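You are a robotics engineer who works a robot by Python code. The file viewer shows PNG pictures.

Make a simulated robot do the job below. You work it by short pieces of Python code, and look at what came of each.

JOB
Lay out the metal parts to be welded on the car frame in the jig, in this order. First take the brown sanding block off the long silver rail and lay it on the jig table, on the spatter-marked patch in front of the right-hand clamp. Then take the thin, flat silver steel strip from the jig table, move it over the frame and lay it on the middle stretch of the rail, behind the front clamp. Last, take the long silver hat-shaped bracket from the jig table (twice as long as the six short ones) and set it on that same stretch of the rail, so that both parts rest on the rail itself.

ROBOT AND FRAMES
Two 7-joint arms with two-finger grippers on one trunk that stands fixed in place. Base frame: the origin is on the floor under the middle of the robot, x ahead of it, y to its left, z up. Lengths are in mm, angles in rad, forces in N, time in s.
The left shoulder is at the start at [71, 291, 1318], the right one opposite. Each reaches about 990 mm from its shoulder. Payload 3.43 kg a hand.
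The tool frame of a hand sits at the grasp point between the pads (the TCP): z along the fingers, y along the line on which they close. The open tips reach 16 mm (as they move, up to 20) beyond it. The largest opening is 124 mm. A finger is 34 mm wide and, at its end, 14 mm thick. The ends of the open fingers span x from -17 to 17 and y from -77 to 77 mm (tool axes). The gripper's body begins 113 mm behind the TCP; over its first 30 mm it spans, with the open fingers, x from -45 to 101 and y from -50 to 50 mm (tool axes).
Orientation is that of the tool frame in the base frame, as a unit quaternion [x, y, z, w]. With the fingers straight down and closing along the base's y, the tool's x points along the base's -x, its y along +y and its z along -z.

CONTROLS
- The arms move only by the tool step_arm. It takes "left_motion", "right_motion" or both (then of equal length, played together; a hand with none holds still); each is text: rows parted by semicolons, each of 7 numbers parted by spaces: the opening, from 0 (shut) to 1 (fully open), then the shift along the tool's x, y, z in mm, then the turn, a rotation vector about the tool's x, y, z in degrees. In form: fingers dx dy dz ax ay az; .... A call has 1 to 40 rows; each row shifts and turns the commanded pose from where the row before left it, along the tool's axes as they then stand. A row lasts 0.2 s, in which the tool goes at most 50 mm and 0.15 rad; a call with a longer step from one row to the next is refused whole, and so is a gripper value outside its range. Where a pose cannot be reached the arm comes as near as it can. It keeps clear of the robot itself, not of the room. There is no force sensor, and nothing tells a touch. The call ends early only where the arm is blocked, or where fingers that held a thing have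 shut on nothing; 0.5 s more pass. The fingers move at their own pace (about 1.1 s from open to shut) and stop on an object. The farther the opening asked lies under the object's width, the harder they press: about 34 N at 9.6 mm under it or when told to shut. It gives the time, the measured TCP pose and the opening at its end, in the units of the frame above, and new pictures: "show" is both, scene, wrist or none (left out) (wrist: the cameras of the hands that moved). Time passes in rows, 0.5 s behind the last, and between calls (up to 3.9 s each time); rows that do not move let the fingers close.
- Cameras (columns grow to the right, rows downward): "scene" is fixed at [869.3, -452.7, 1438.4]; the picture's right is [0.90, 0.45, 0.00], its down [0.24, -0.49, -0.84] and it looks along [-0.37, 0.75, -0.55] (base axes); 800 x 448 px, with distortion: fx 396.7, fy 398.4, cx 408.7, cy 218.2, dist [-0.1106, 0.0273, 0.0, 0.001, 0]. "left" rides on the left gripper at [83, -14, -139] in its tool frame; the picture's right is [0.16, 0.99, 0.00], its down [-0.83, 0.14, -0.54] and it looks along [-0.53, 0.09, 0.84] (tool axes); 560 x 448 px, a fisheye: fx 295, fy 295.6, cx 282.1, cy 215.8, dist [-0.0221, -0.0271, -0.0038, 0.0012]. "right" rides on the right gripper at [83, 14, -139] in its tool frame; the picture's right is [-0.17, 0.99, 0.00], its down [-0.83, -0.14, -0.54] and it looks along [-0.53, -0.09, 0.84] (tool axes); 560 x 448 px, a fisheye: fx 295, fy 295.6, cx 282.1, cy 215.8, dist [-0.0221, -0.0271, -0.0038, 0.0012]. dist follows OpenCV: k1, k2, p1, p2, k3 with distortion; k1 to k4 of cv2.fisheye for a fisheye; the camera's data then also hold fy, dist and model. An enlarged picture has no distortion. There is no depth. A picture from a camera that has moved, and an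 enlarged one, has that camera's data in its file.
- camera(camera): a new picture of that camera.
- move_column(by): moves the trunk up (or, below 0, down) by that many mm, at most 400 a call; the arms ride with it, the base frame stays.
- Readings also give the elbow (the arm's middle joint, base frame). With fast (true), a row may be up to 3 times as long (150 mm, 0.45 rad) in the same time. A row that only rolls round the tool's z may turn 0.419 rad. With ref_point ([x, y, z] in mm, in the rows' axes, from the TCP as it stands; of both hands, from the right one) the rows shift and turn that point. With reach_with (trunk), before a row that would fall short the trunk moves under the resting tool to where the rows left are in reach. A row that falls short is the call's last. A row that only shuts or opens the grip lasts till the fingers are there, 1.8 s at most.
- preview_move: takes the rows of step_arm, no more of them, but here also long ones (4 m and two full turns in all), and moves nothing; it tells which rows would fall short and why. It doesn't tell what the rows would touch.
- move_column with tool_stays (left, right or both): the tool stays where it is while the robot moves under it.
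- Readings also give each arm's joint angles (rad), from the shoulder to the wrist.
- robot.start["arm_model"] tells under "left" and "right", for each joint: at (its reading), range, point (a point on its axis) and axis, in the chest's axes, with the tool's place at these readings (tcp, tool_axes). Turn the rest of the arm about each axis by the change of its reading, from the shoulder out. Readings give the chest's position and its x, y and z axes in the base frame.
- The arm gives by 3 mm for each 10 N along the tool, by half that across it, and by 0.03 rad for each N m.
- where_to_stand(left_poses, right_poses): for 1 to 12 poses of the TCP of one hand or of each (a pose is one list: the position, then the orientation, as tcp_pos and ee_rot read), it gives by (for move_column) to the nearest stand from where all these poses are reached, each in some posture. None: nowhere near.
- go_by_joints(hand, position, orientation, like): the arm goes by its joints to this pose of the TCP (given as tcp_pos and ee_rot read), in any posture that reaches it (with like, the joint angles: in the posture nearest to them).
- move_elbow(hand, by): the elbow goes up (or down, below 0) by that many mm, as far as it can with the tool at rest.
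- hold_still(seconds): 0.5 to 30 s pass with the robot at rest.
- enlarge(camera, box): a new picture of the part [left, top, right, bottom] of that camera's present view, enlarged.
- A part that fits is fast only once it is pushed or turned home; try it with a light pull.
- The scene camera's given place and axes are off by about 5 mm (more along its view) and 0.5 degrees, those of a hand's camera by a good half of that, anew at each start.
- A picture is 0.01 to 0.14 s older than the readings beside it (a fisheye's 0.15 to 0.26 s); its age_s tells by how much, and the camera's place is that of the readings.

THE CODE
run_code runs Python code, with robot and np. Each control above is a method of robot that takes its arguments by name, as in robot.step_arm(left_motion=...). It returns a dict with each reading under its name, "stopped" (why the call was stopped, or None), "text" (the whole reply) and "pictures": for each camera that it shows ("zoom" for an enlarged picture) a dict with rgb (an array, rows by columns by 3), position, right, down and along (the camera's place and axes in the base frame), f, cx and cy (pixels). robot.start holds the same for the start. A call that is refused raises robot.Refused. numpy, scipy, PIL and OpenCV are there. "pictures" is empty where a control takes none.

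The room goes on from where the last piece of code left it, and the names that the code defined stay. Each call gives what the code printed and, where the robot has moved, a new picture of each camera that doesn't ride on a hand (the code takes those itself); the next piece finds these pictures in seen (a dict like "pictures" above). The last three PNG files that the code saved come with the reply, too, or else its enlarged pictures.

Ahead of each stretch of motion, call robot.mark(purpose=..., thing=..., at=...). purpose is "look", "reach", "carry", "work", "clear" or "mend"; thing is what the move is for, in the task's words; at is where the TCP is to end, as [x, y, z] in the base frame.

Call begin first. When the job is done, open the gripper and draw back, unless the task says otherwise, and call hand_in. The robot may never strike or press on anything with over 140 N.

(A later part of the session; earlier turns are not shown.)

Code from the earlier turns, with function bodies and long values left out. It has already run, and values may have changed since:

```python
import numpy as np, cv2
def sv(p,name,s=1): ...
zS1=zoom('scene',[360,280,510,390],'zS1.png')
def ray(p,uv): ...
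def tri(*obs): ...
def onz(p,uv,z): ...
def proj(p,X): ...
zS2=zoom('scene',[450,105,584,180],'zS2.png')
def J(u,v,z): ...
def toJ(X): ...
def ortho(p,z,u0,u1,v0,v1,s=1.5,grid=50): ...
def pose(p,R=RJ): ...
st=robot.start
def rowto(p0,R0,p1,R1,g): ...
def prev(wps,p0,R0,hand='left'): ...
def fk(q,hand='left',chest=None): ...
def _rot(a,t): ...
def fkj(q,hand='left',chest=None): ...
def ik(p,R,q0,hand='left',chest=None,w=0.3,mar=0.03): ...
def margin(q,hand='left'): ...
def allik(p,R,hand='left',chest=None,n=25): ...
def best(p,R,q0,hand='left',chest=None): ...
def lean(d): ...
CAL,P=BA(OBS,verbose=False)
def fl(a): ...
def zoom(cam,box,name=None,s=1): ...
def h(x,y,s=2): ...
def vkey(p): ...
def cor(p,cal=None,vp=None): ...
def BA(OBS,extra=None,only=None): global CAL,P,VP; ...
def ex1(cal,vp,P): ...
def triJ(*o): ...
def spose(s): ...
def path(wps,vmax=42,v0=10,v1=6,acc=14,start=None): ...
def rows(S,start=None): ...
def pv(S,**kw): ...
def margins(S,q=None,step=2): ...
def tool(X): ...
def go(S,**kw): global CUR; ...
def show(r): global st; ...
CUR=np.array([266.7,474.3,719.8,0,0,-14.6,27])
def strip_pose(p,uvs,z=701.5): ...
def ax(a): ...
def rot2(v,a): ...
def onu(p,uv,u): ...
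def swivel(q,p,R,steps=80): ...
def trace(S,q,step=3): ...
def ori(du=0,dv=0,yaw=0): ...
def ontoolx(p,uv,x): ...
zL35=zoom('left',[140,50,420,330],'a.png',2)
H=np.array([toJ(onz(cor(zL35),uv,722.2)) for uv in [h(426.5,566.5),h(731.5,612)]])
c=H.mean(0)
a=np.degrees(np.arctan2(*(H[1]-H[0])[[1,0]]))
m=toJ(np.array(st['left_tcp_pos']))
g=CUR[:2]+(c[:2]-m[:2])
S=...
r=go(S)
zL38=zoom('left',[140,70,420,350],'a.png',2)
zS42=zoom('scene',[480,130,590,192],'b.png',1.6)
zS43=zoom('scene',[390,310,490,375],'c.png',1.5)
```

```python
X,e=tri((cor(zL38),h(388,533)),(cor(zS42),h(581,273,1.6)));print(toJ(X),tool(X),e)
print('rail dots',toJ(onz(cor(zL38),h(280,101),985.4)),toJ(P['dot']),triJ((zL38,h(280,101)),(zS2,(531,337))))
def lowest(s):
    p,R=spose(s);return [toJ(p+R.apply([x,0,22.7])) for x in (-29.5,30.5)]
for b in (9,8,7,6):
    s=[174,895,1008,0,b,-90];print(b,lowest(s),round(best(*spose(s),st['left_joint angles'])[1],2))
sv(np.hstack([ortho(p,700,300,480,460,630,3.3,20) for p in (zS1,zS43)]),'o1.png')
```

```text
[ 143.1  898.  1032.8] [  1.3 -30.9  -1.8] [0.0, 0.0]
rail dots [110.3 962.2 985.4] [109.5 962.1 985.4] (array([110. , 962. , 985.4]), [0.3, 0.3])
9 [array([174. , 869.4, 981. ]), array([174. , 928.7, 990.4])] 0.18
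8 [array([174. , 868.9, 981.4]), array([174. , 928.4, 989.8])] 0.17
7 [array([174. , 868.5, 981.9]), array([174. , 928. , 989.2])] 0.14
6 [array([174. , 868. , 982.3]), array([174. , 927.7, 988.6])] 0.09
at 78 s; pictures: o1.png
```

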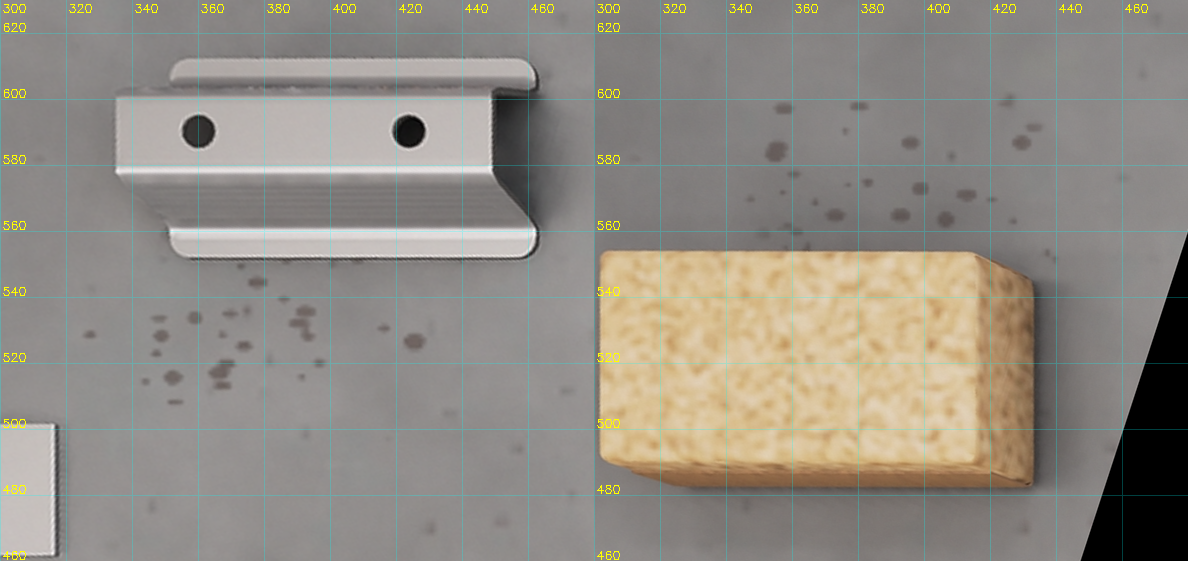

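```python
S=np.array([[173.8,896.7,1028,0,10.6,-90,96],[173.6,896,1022,0,10,-90,96],[173.5,895,1016,0,9.2,-90,96],[173.5,894.3,1011.5,0,8.4,-90,96],[173.5,894,1008,0,7.8,-90,96],[173.5,894,1005.8,0,7.4,-90,96],[173.5,894.5,1004.3,0,7,-90,96]])
pv(S)
robot.mark(purpose='carry',thing='long silver hat-shaped bracket',at=fl(J(*S[-1,:3])))
r=go(S)
zL39=zoom('left',[140,70,420,350],'a.png',2)
zS44=zoom('scene',[480,135,590,197],'b.png',1.6)
```

```text
7 every row is in reach
t 79.1 J [ 172.8  892.7 1004.8] [ -0.2   7.  -90.2] gap 111.6 q [2.48, 0.396, -2.525, 0.682, -1.211, 0.719, -0.487] chest [70.8, -0.5, 1238.2] stopped None
cmd [ 173.5  894.5 1004.3    0.     7.   -90.    96. ]
at 79 s; pictures: scene, a.png, b.png
```

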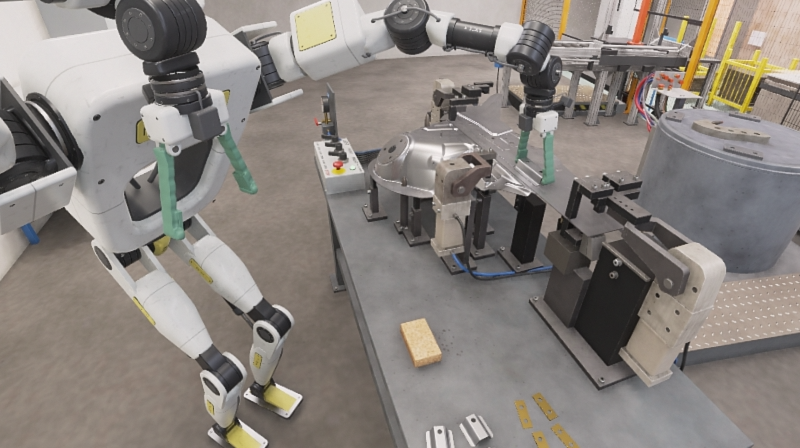

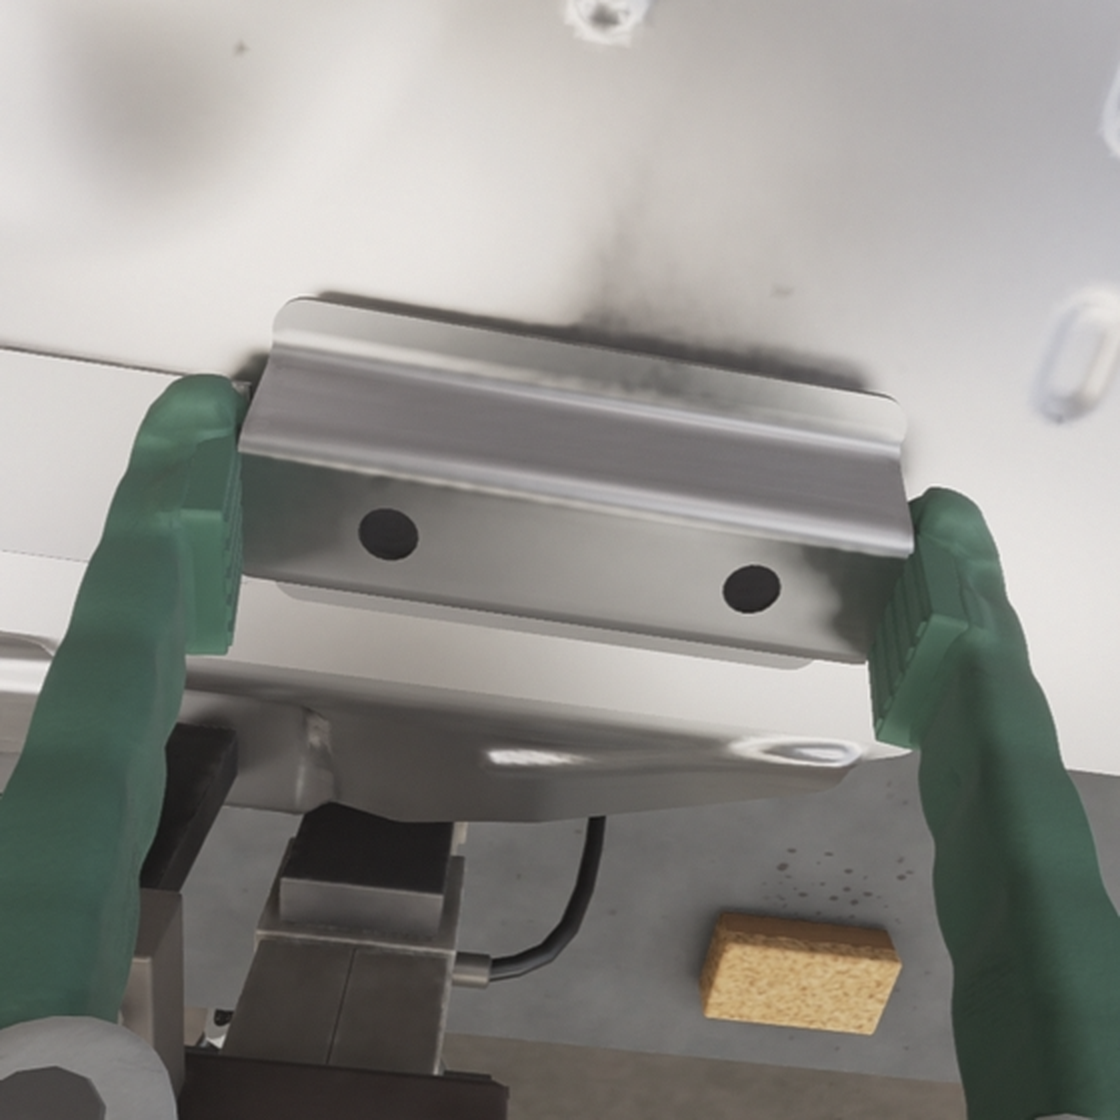

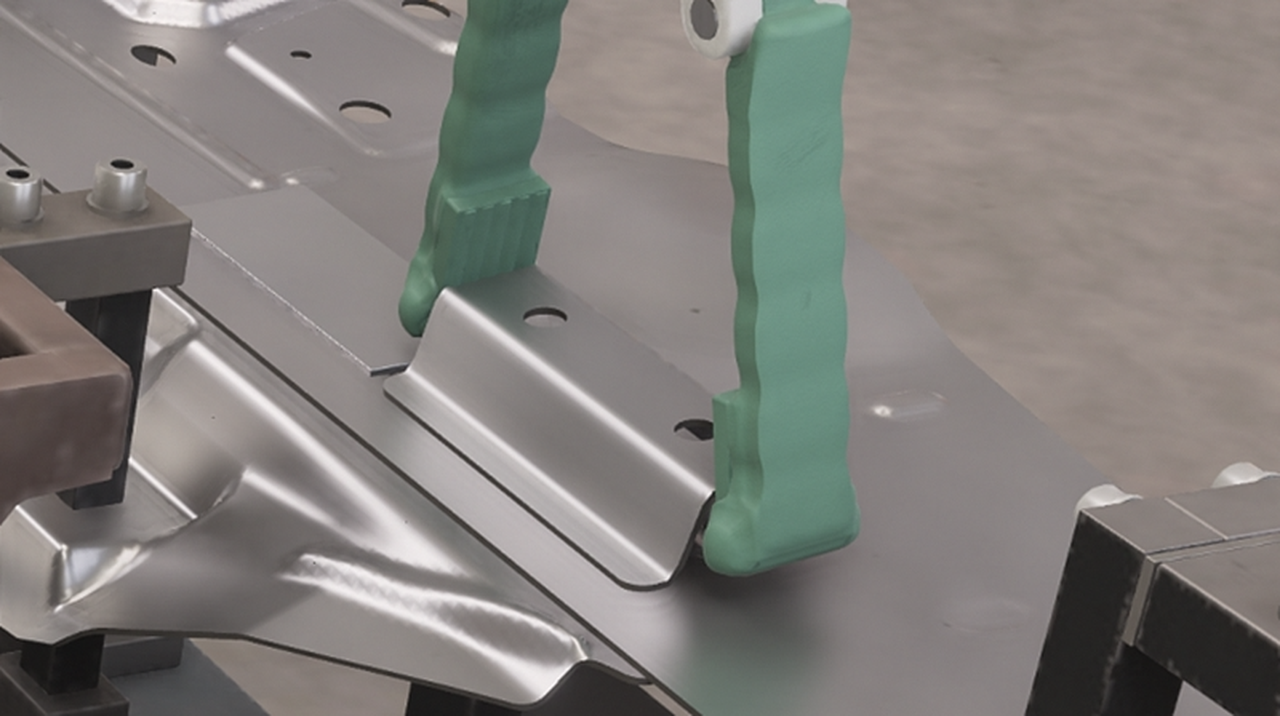

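```python
robot.mark(purpose='clear',thing='long silver hat-shaped bracket',at=fl(J(165,800,1150)))
s0=CUR.copy();s0[6]=124
S=np.vstack([s0,path([[173.5,892,1030,0,10,-90,124],[172,868,1090,0,15,-90,124],[165,800,1150,0,17,-90,124]],start=s0,v0=3,v1=5,acc=3.5,vmax=28)])
pv(S);margins(S,step=3)
r=go(S)
L9=robot.camera(camera='left')['pictures']['left'];L9['cam']='L';sv(L9,'a.png',2)
zS45=zoom('scene',[480,135,590,197],'b.png',1.6)
S9=robot.camera(camera='scene')['pictures']['scene'];sv(S9,'c.png',2)
```

```text
16 every row is in reach
[np.float64(0.15), np.float64(0.17), np.float64(0.18), np.float64(0.16), np.float64(0.1), np.float64(0.07), np.float64(0.07)]
t 83.1 J [ 164.8  800.4 1149.2] [  0.2  16.8 -89.9] gap 124.3 q [2.878, 0.567, -2.285, 1.34, -1.422, 0.365, -0.182] chest [70.9, -0.2, 1238.2] stopped None
cmd [ 165.  800. 1150.    0.   17.  -90.  124.]
at 83 s; pictures: scene, a.png, b.png, c.png
```

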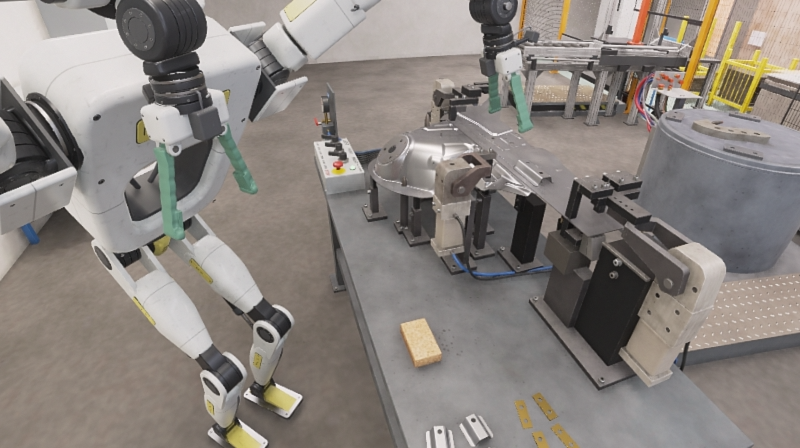

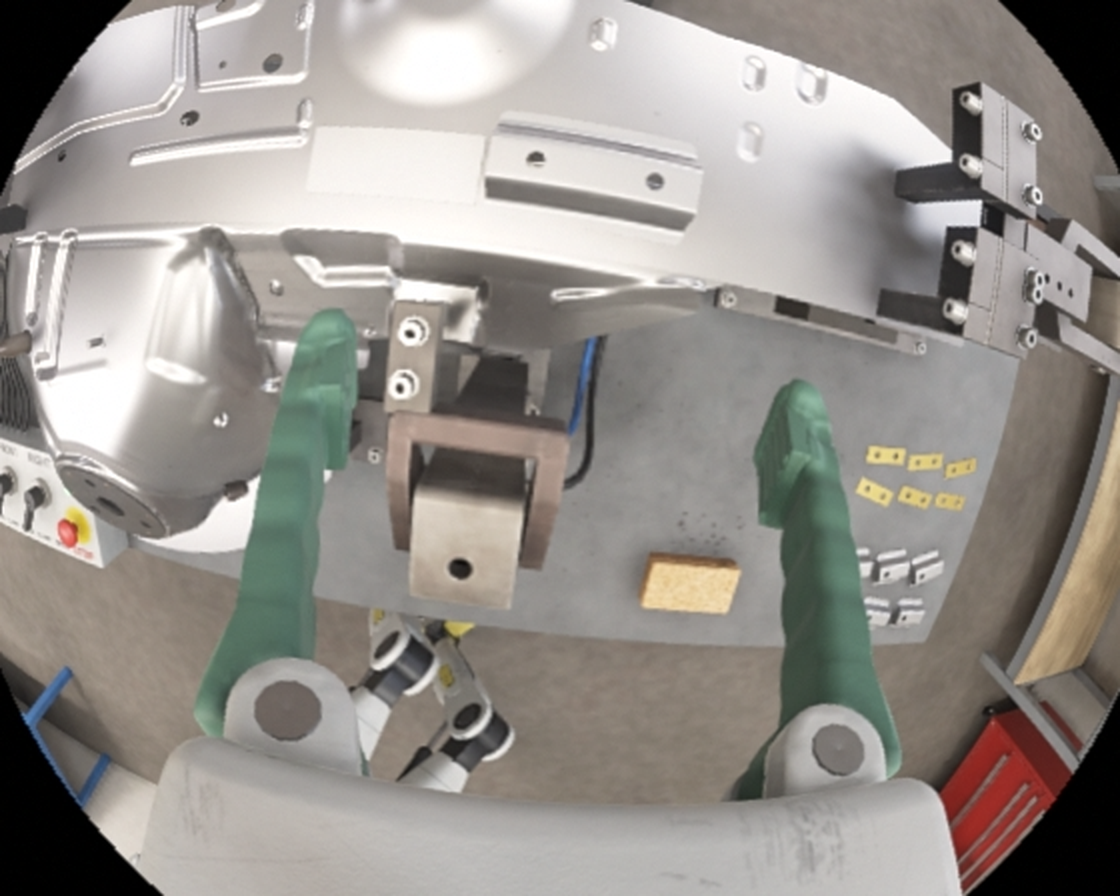

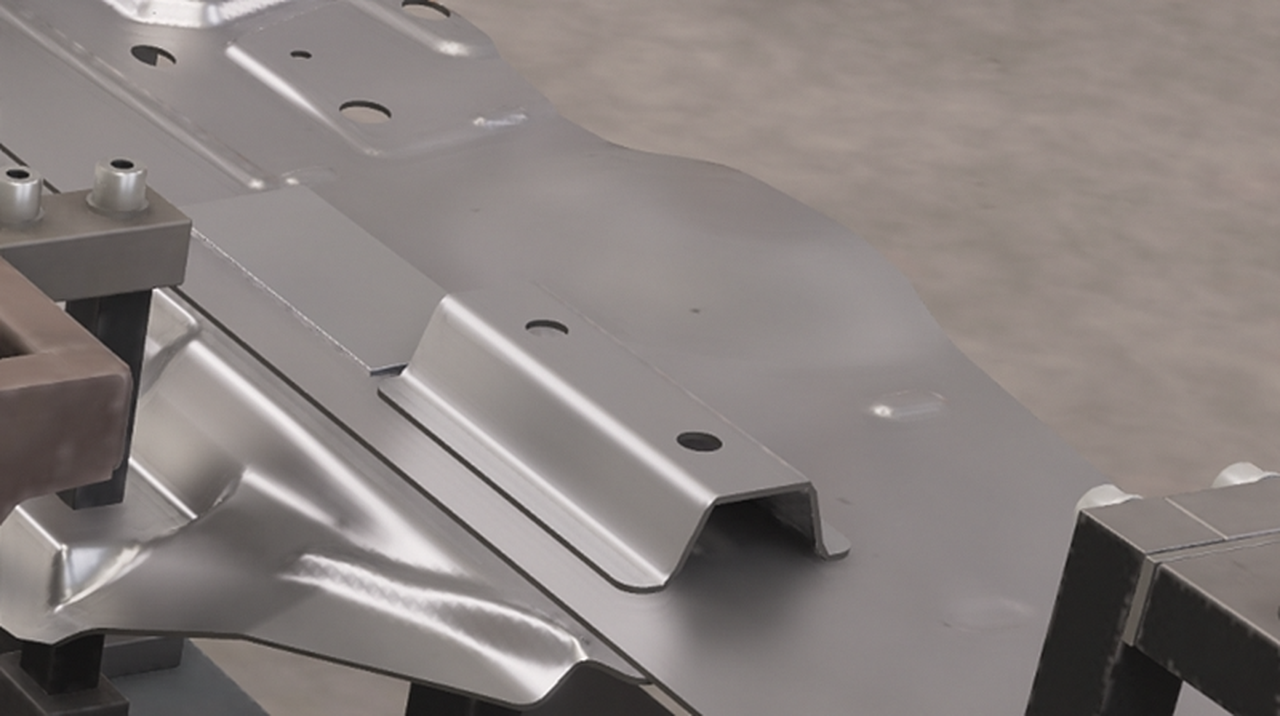

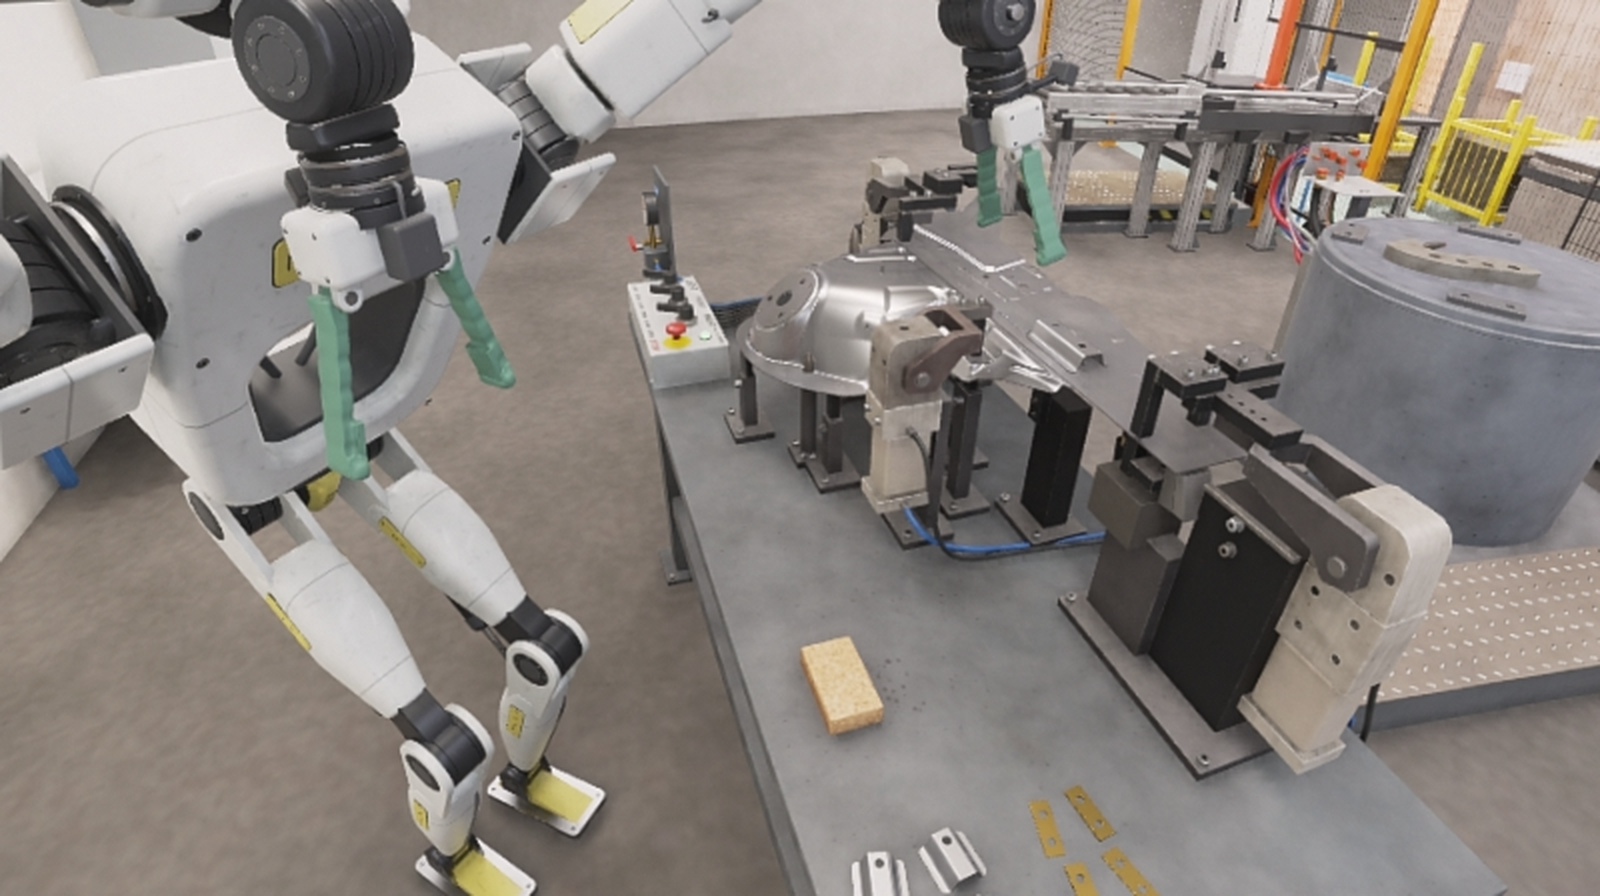

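```python
zL40=zoom('left',[195,35,295,135],'a.png',1.8)
for o in [((L9,h(536,158)),(zS45,h(547,327,1.6))),((L9,h(655,181)),(zS45,h(699,441,1.6)))]: print(triJ(*o))
```

```text
(array([ 141.5,  895.7, 1004.3]), [0.2, 0.2])
(array([ 203.9,  894.6, 1004.3]), [0.1, 0.1])
at 83 s; pictures: a.png
```

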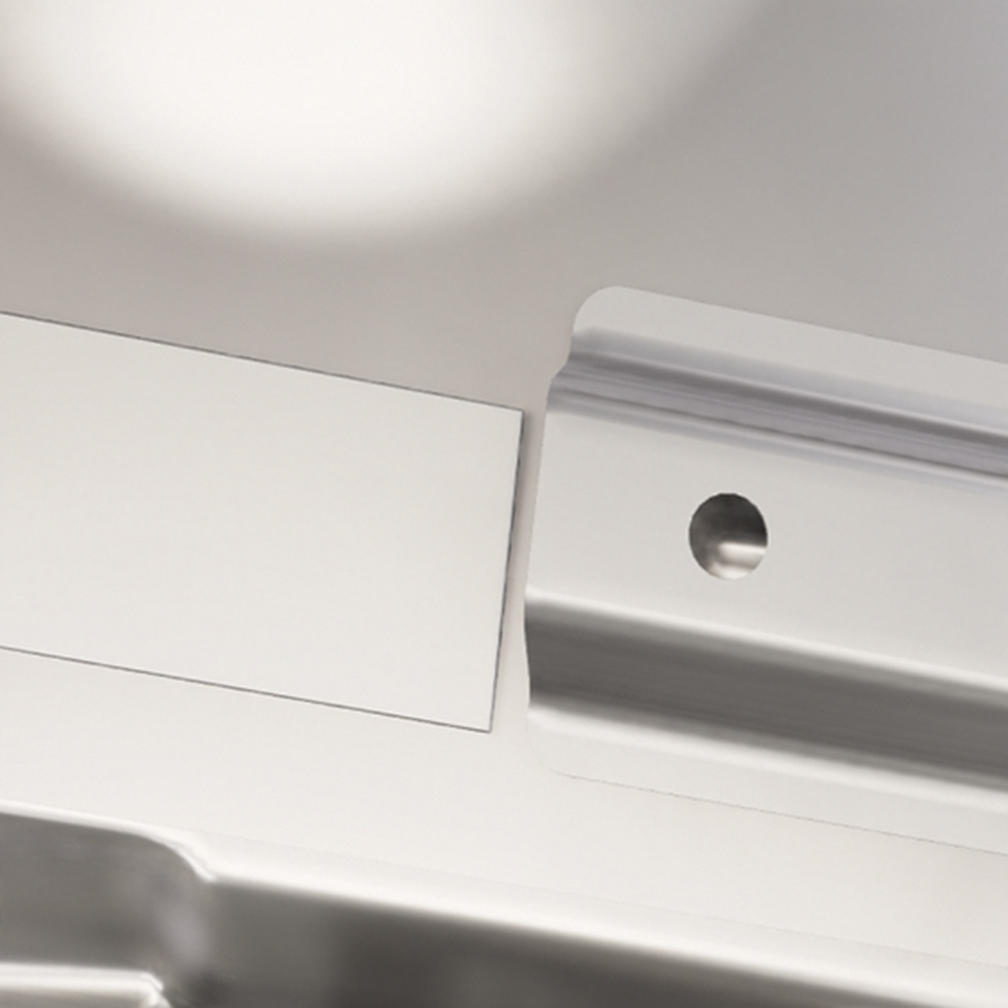

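Request:
hand_in()

```text
Handed in.
```

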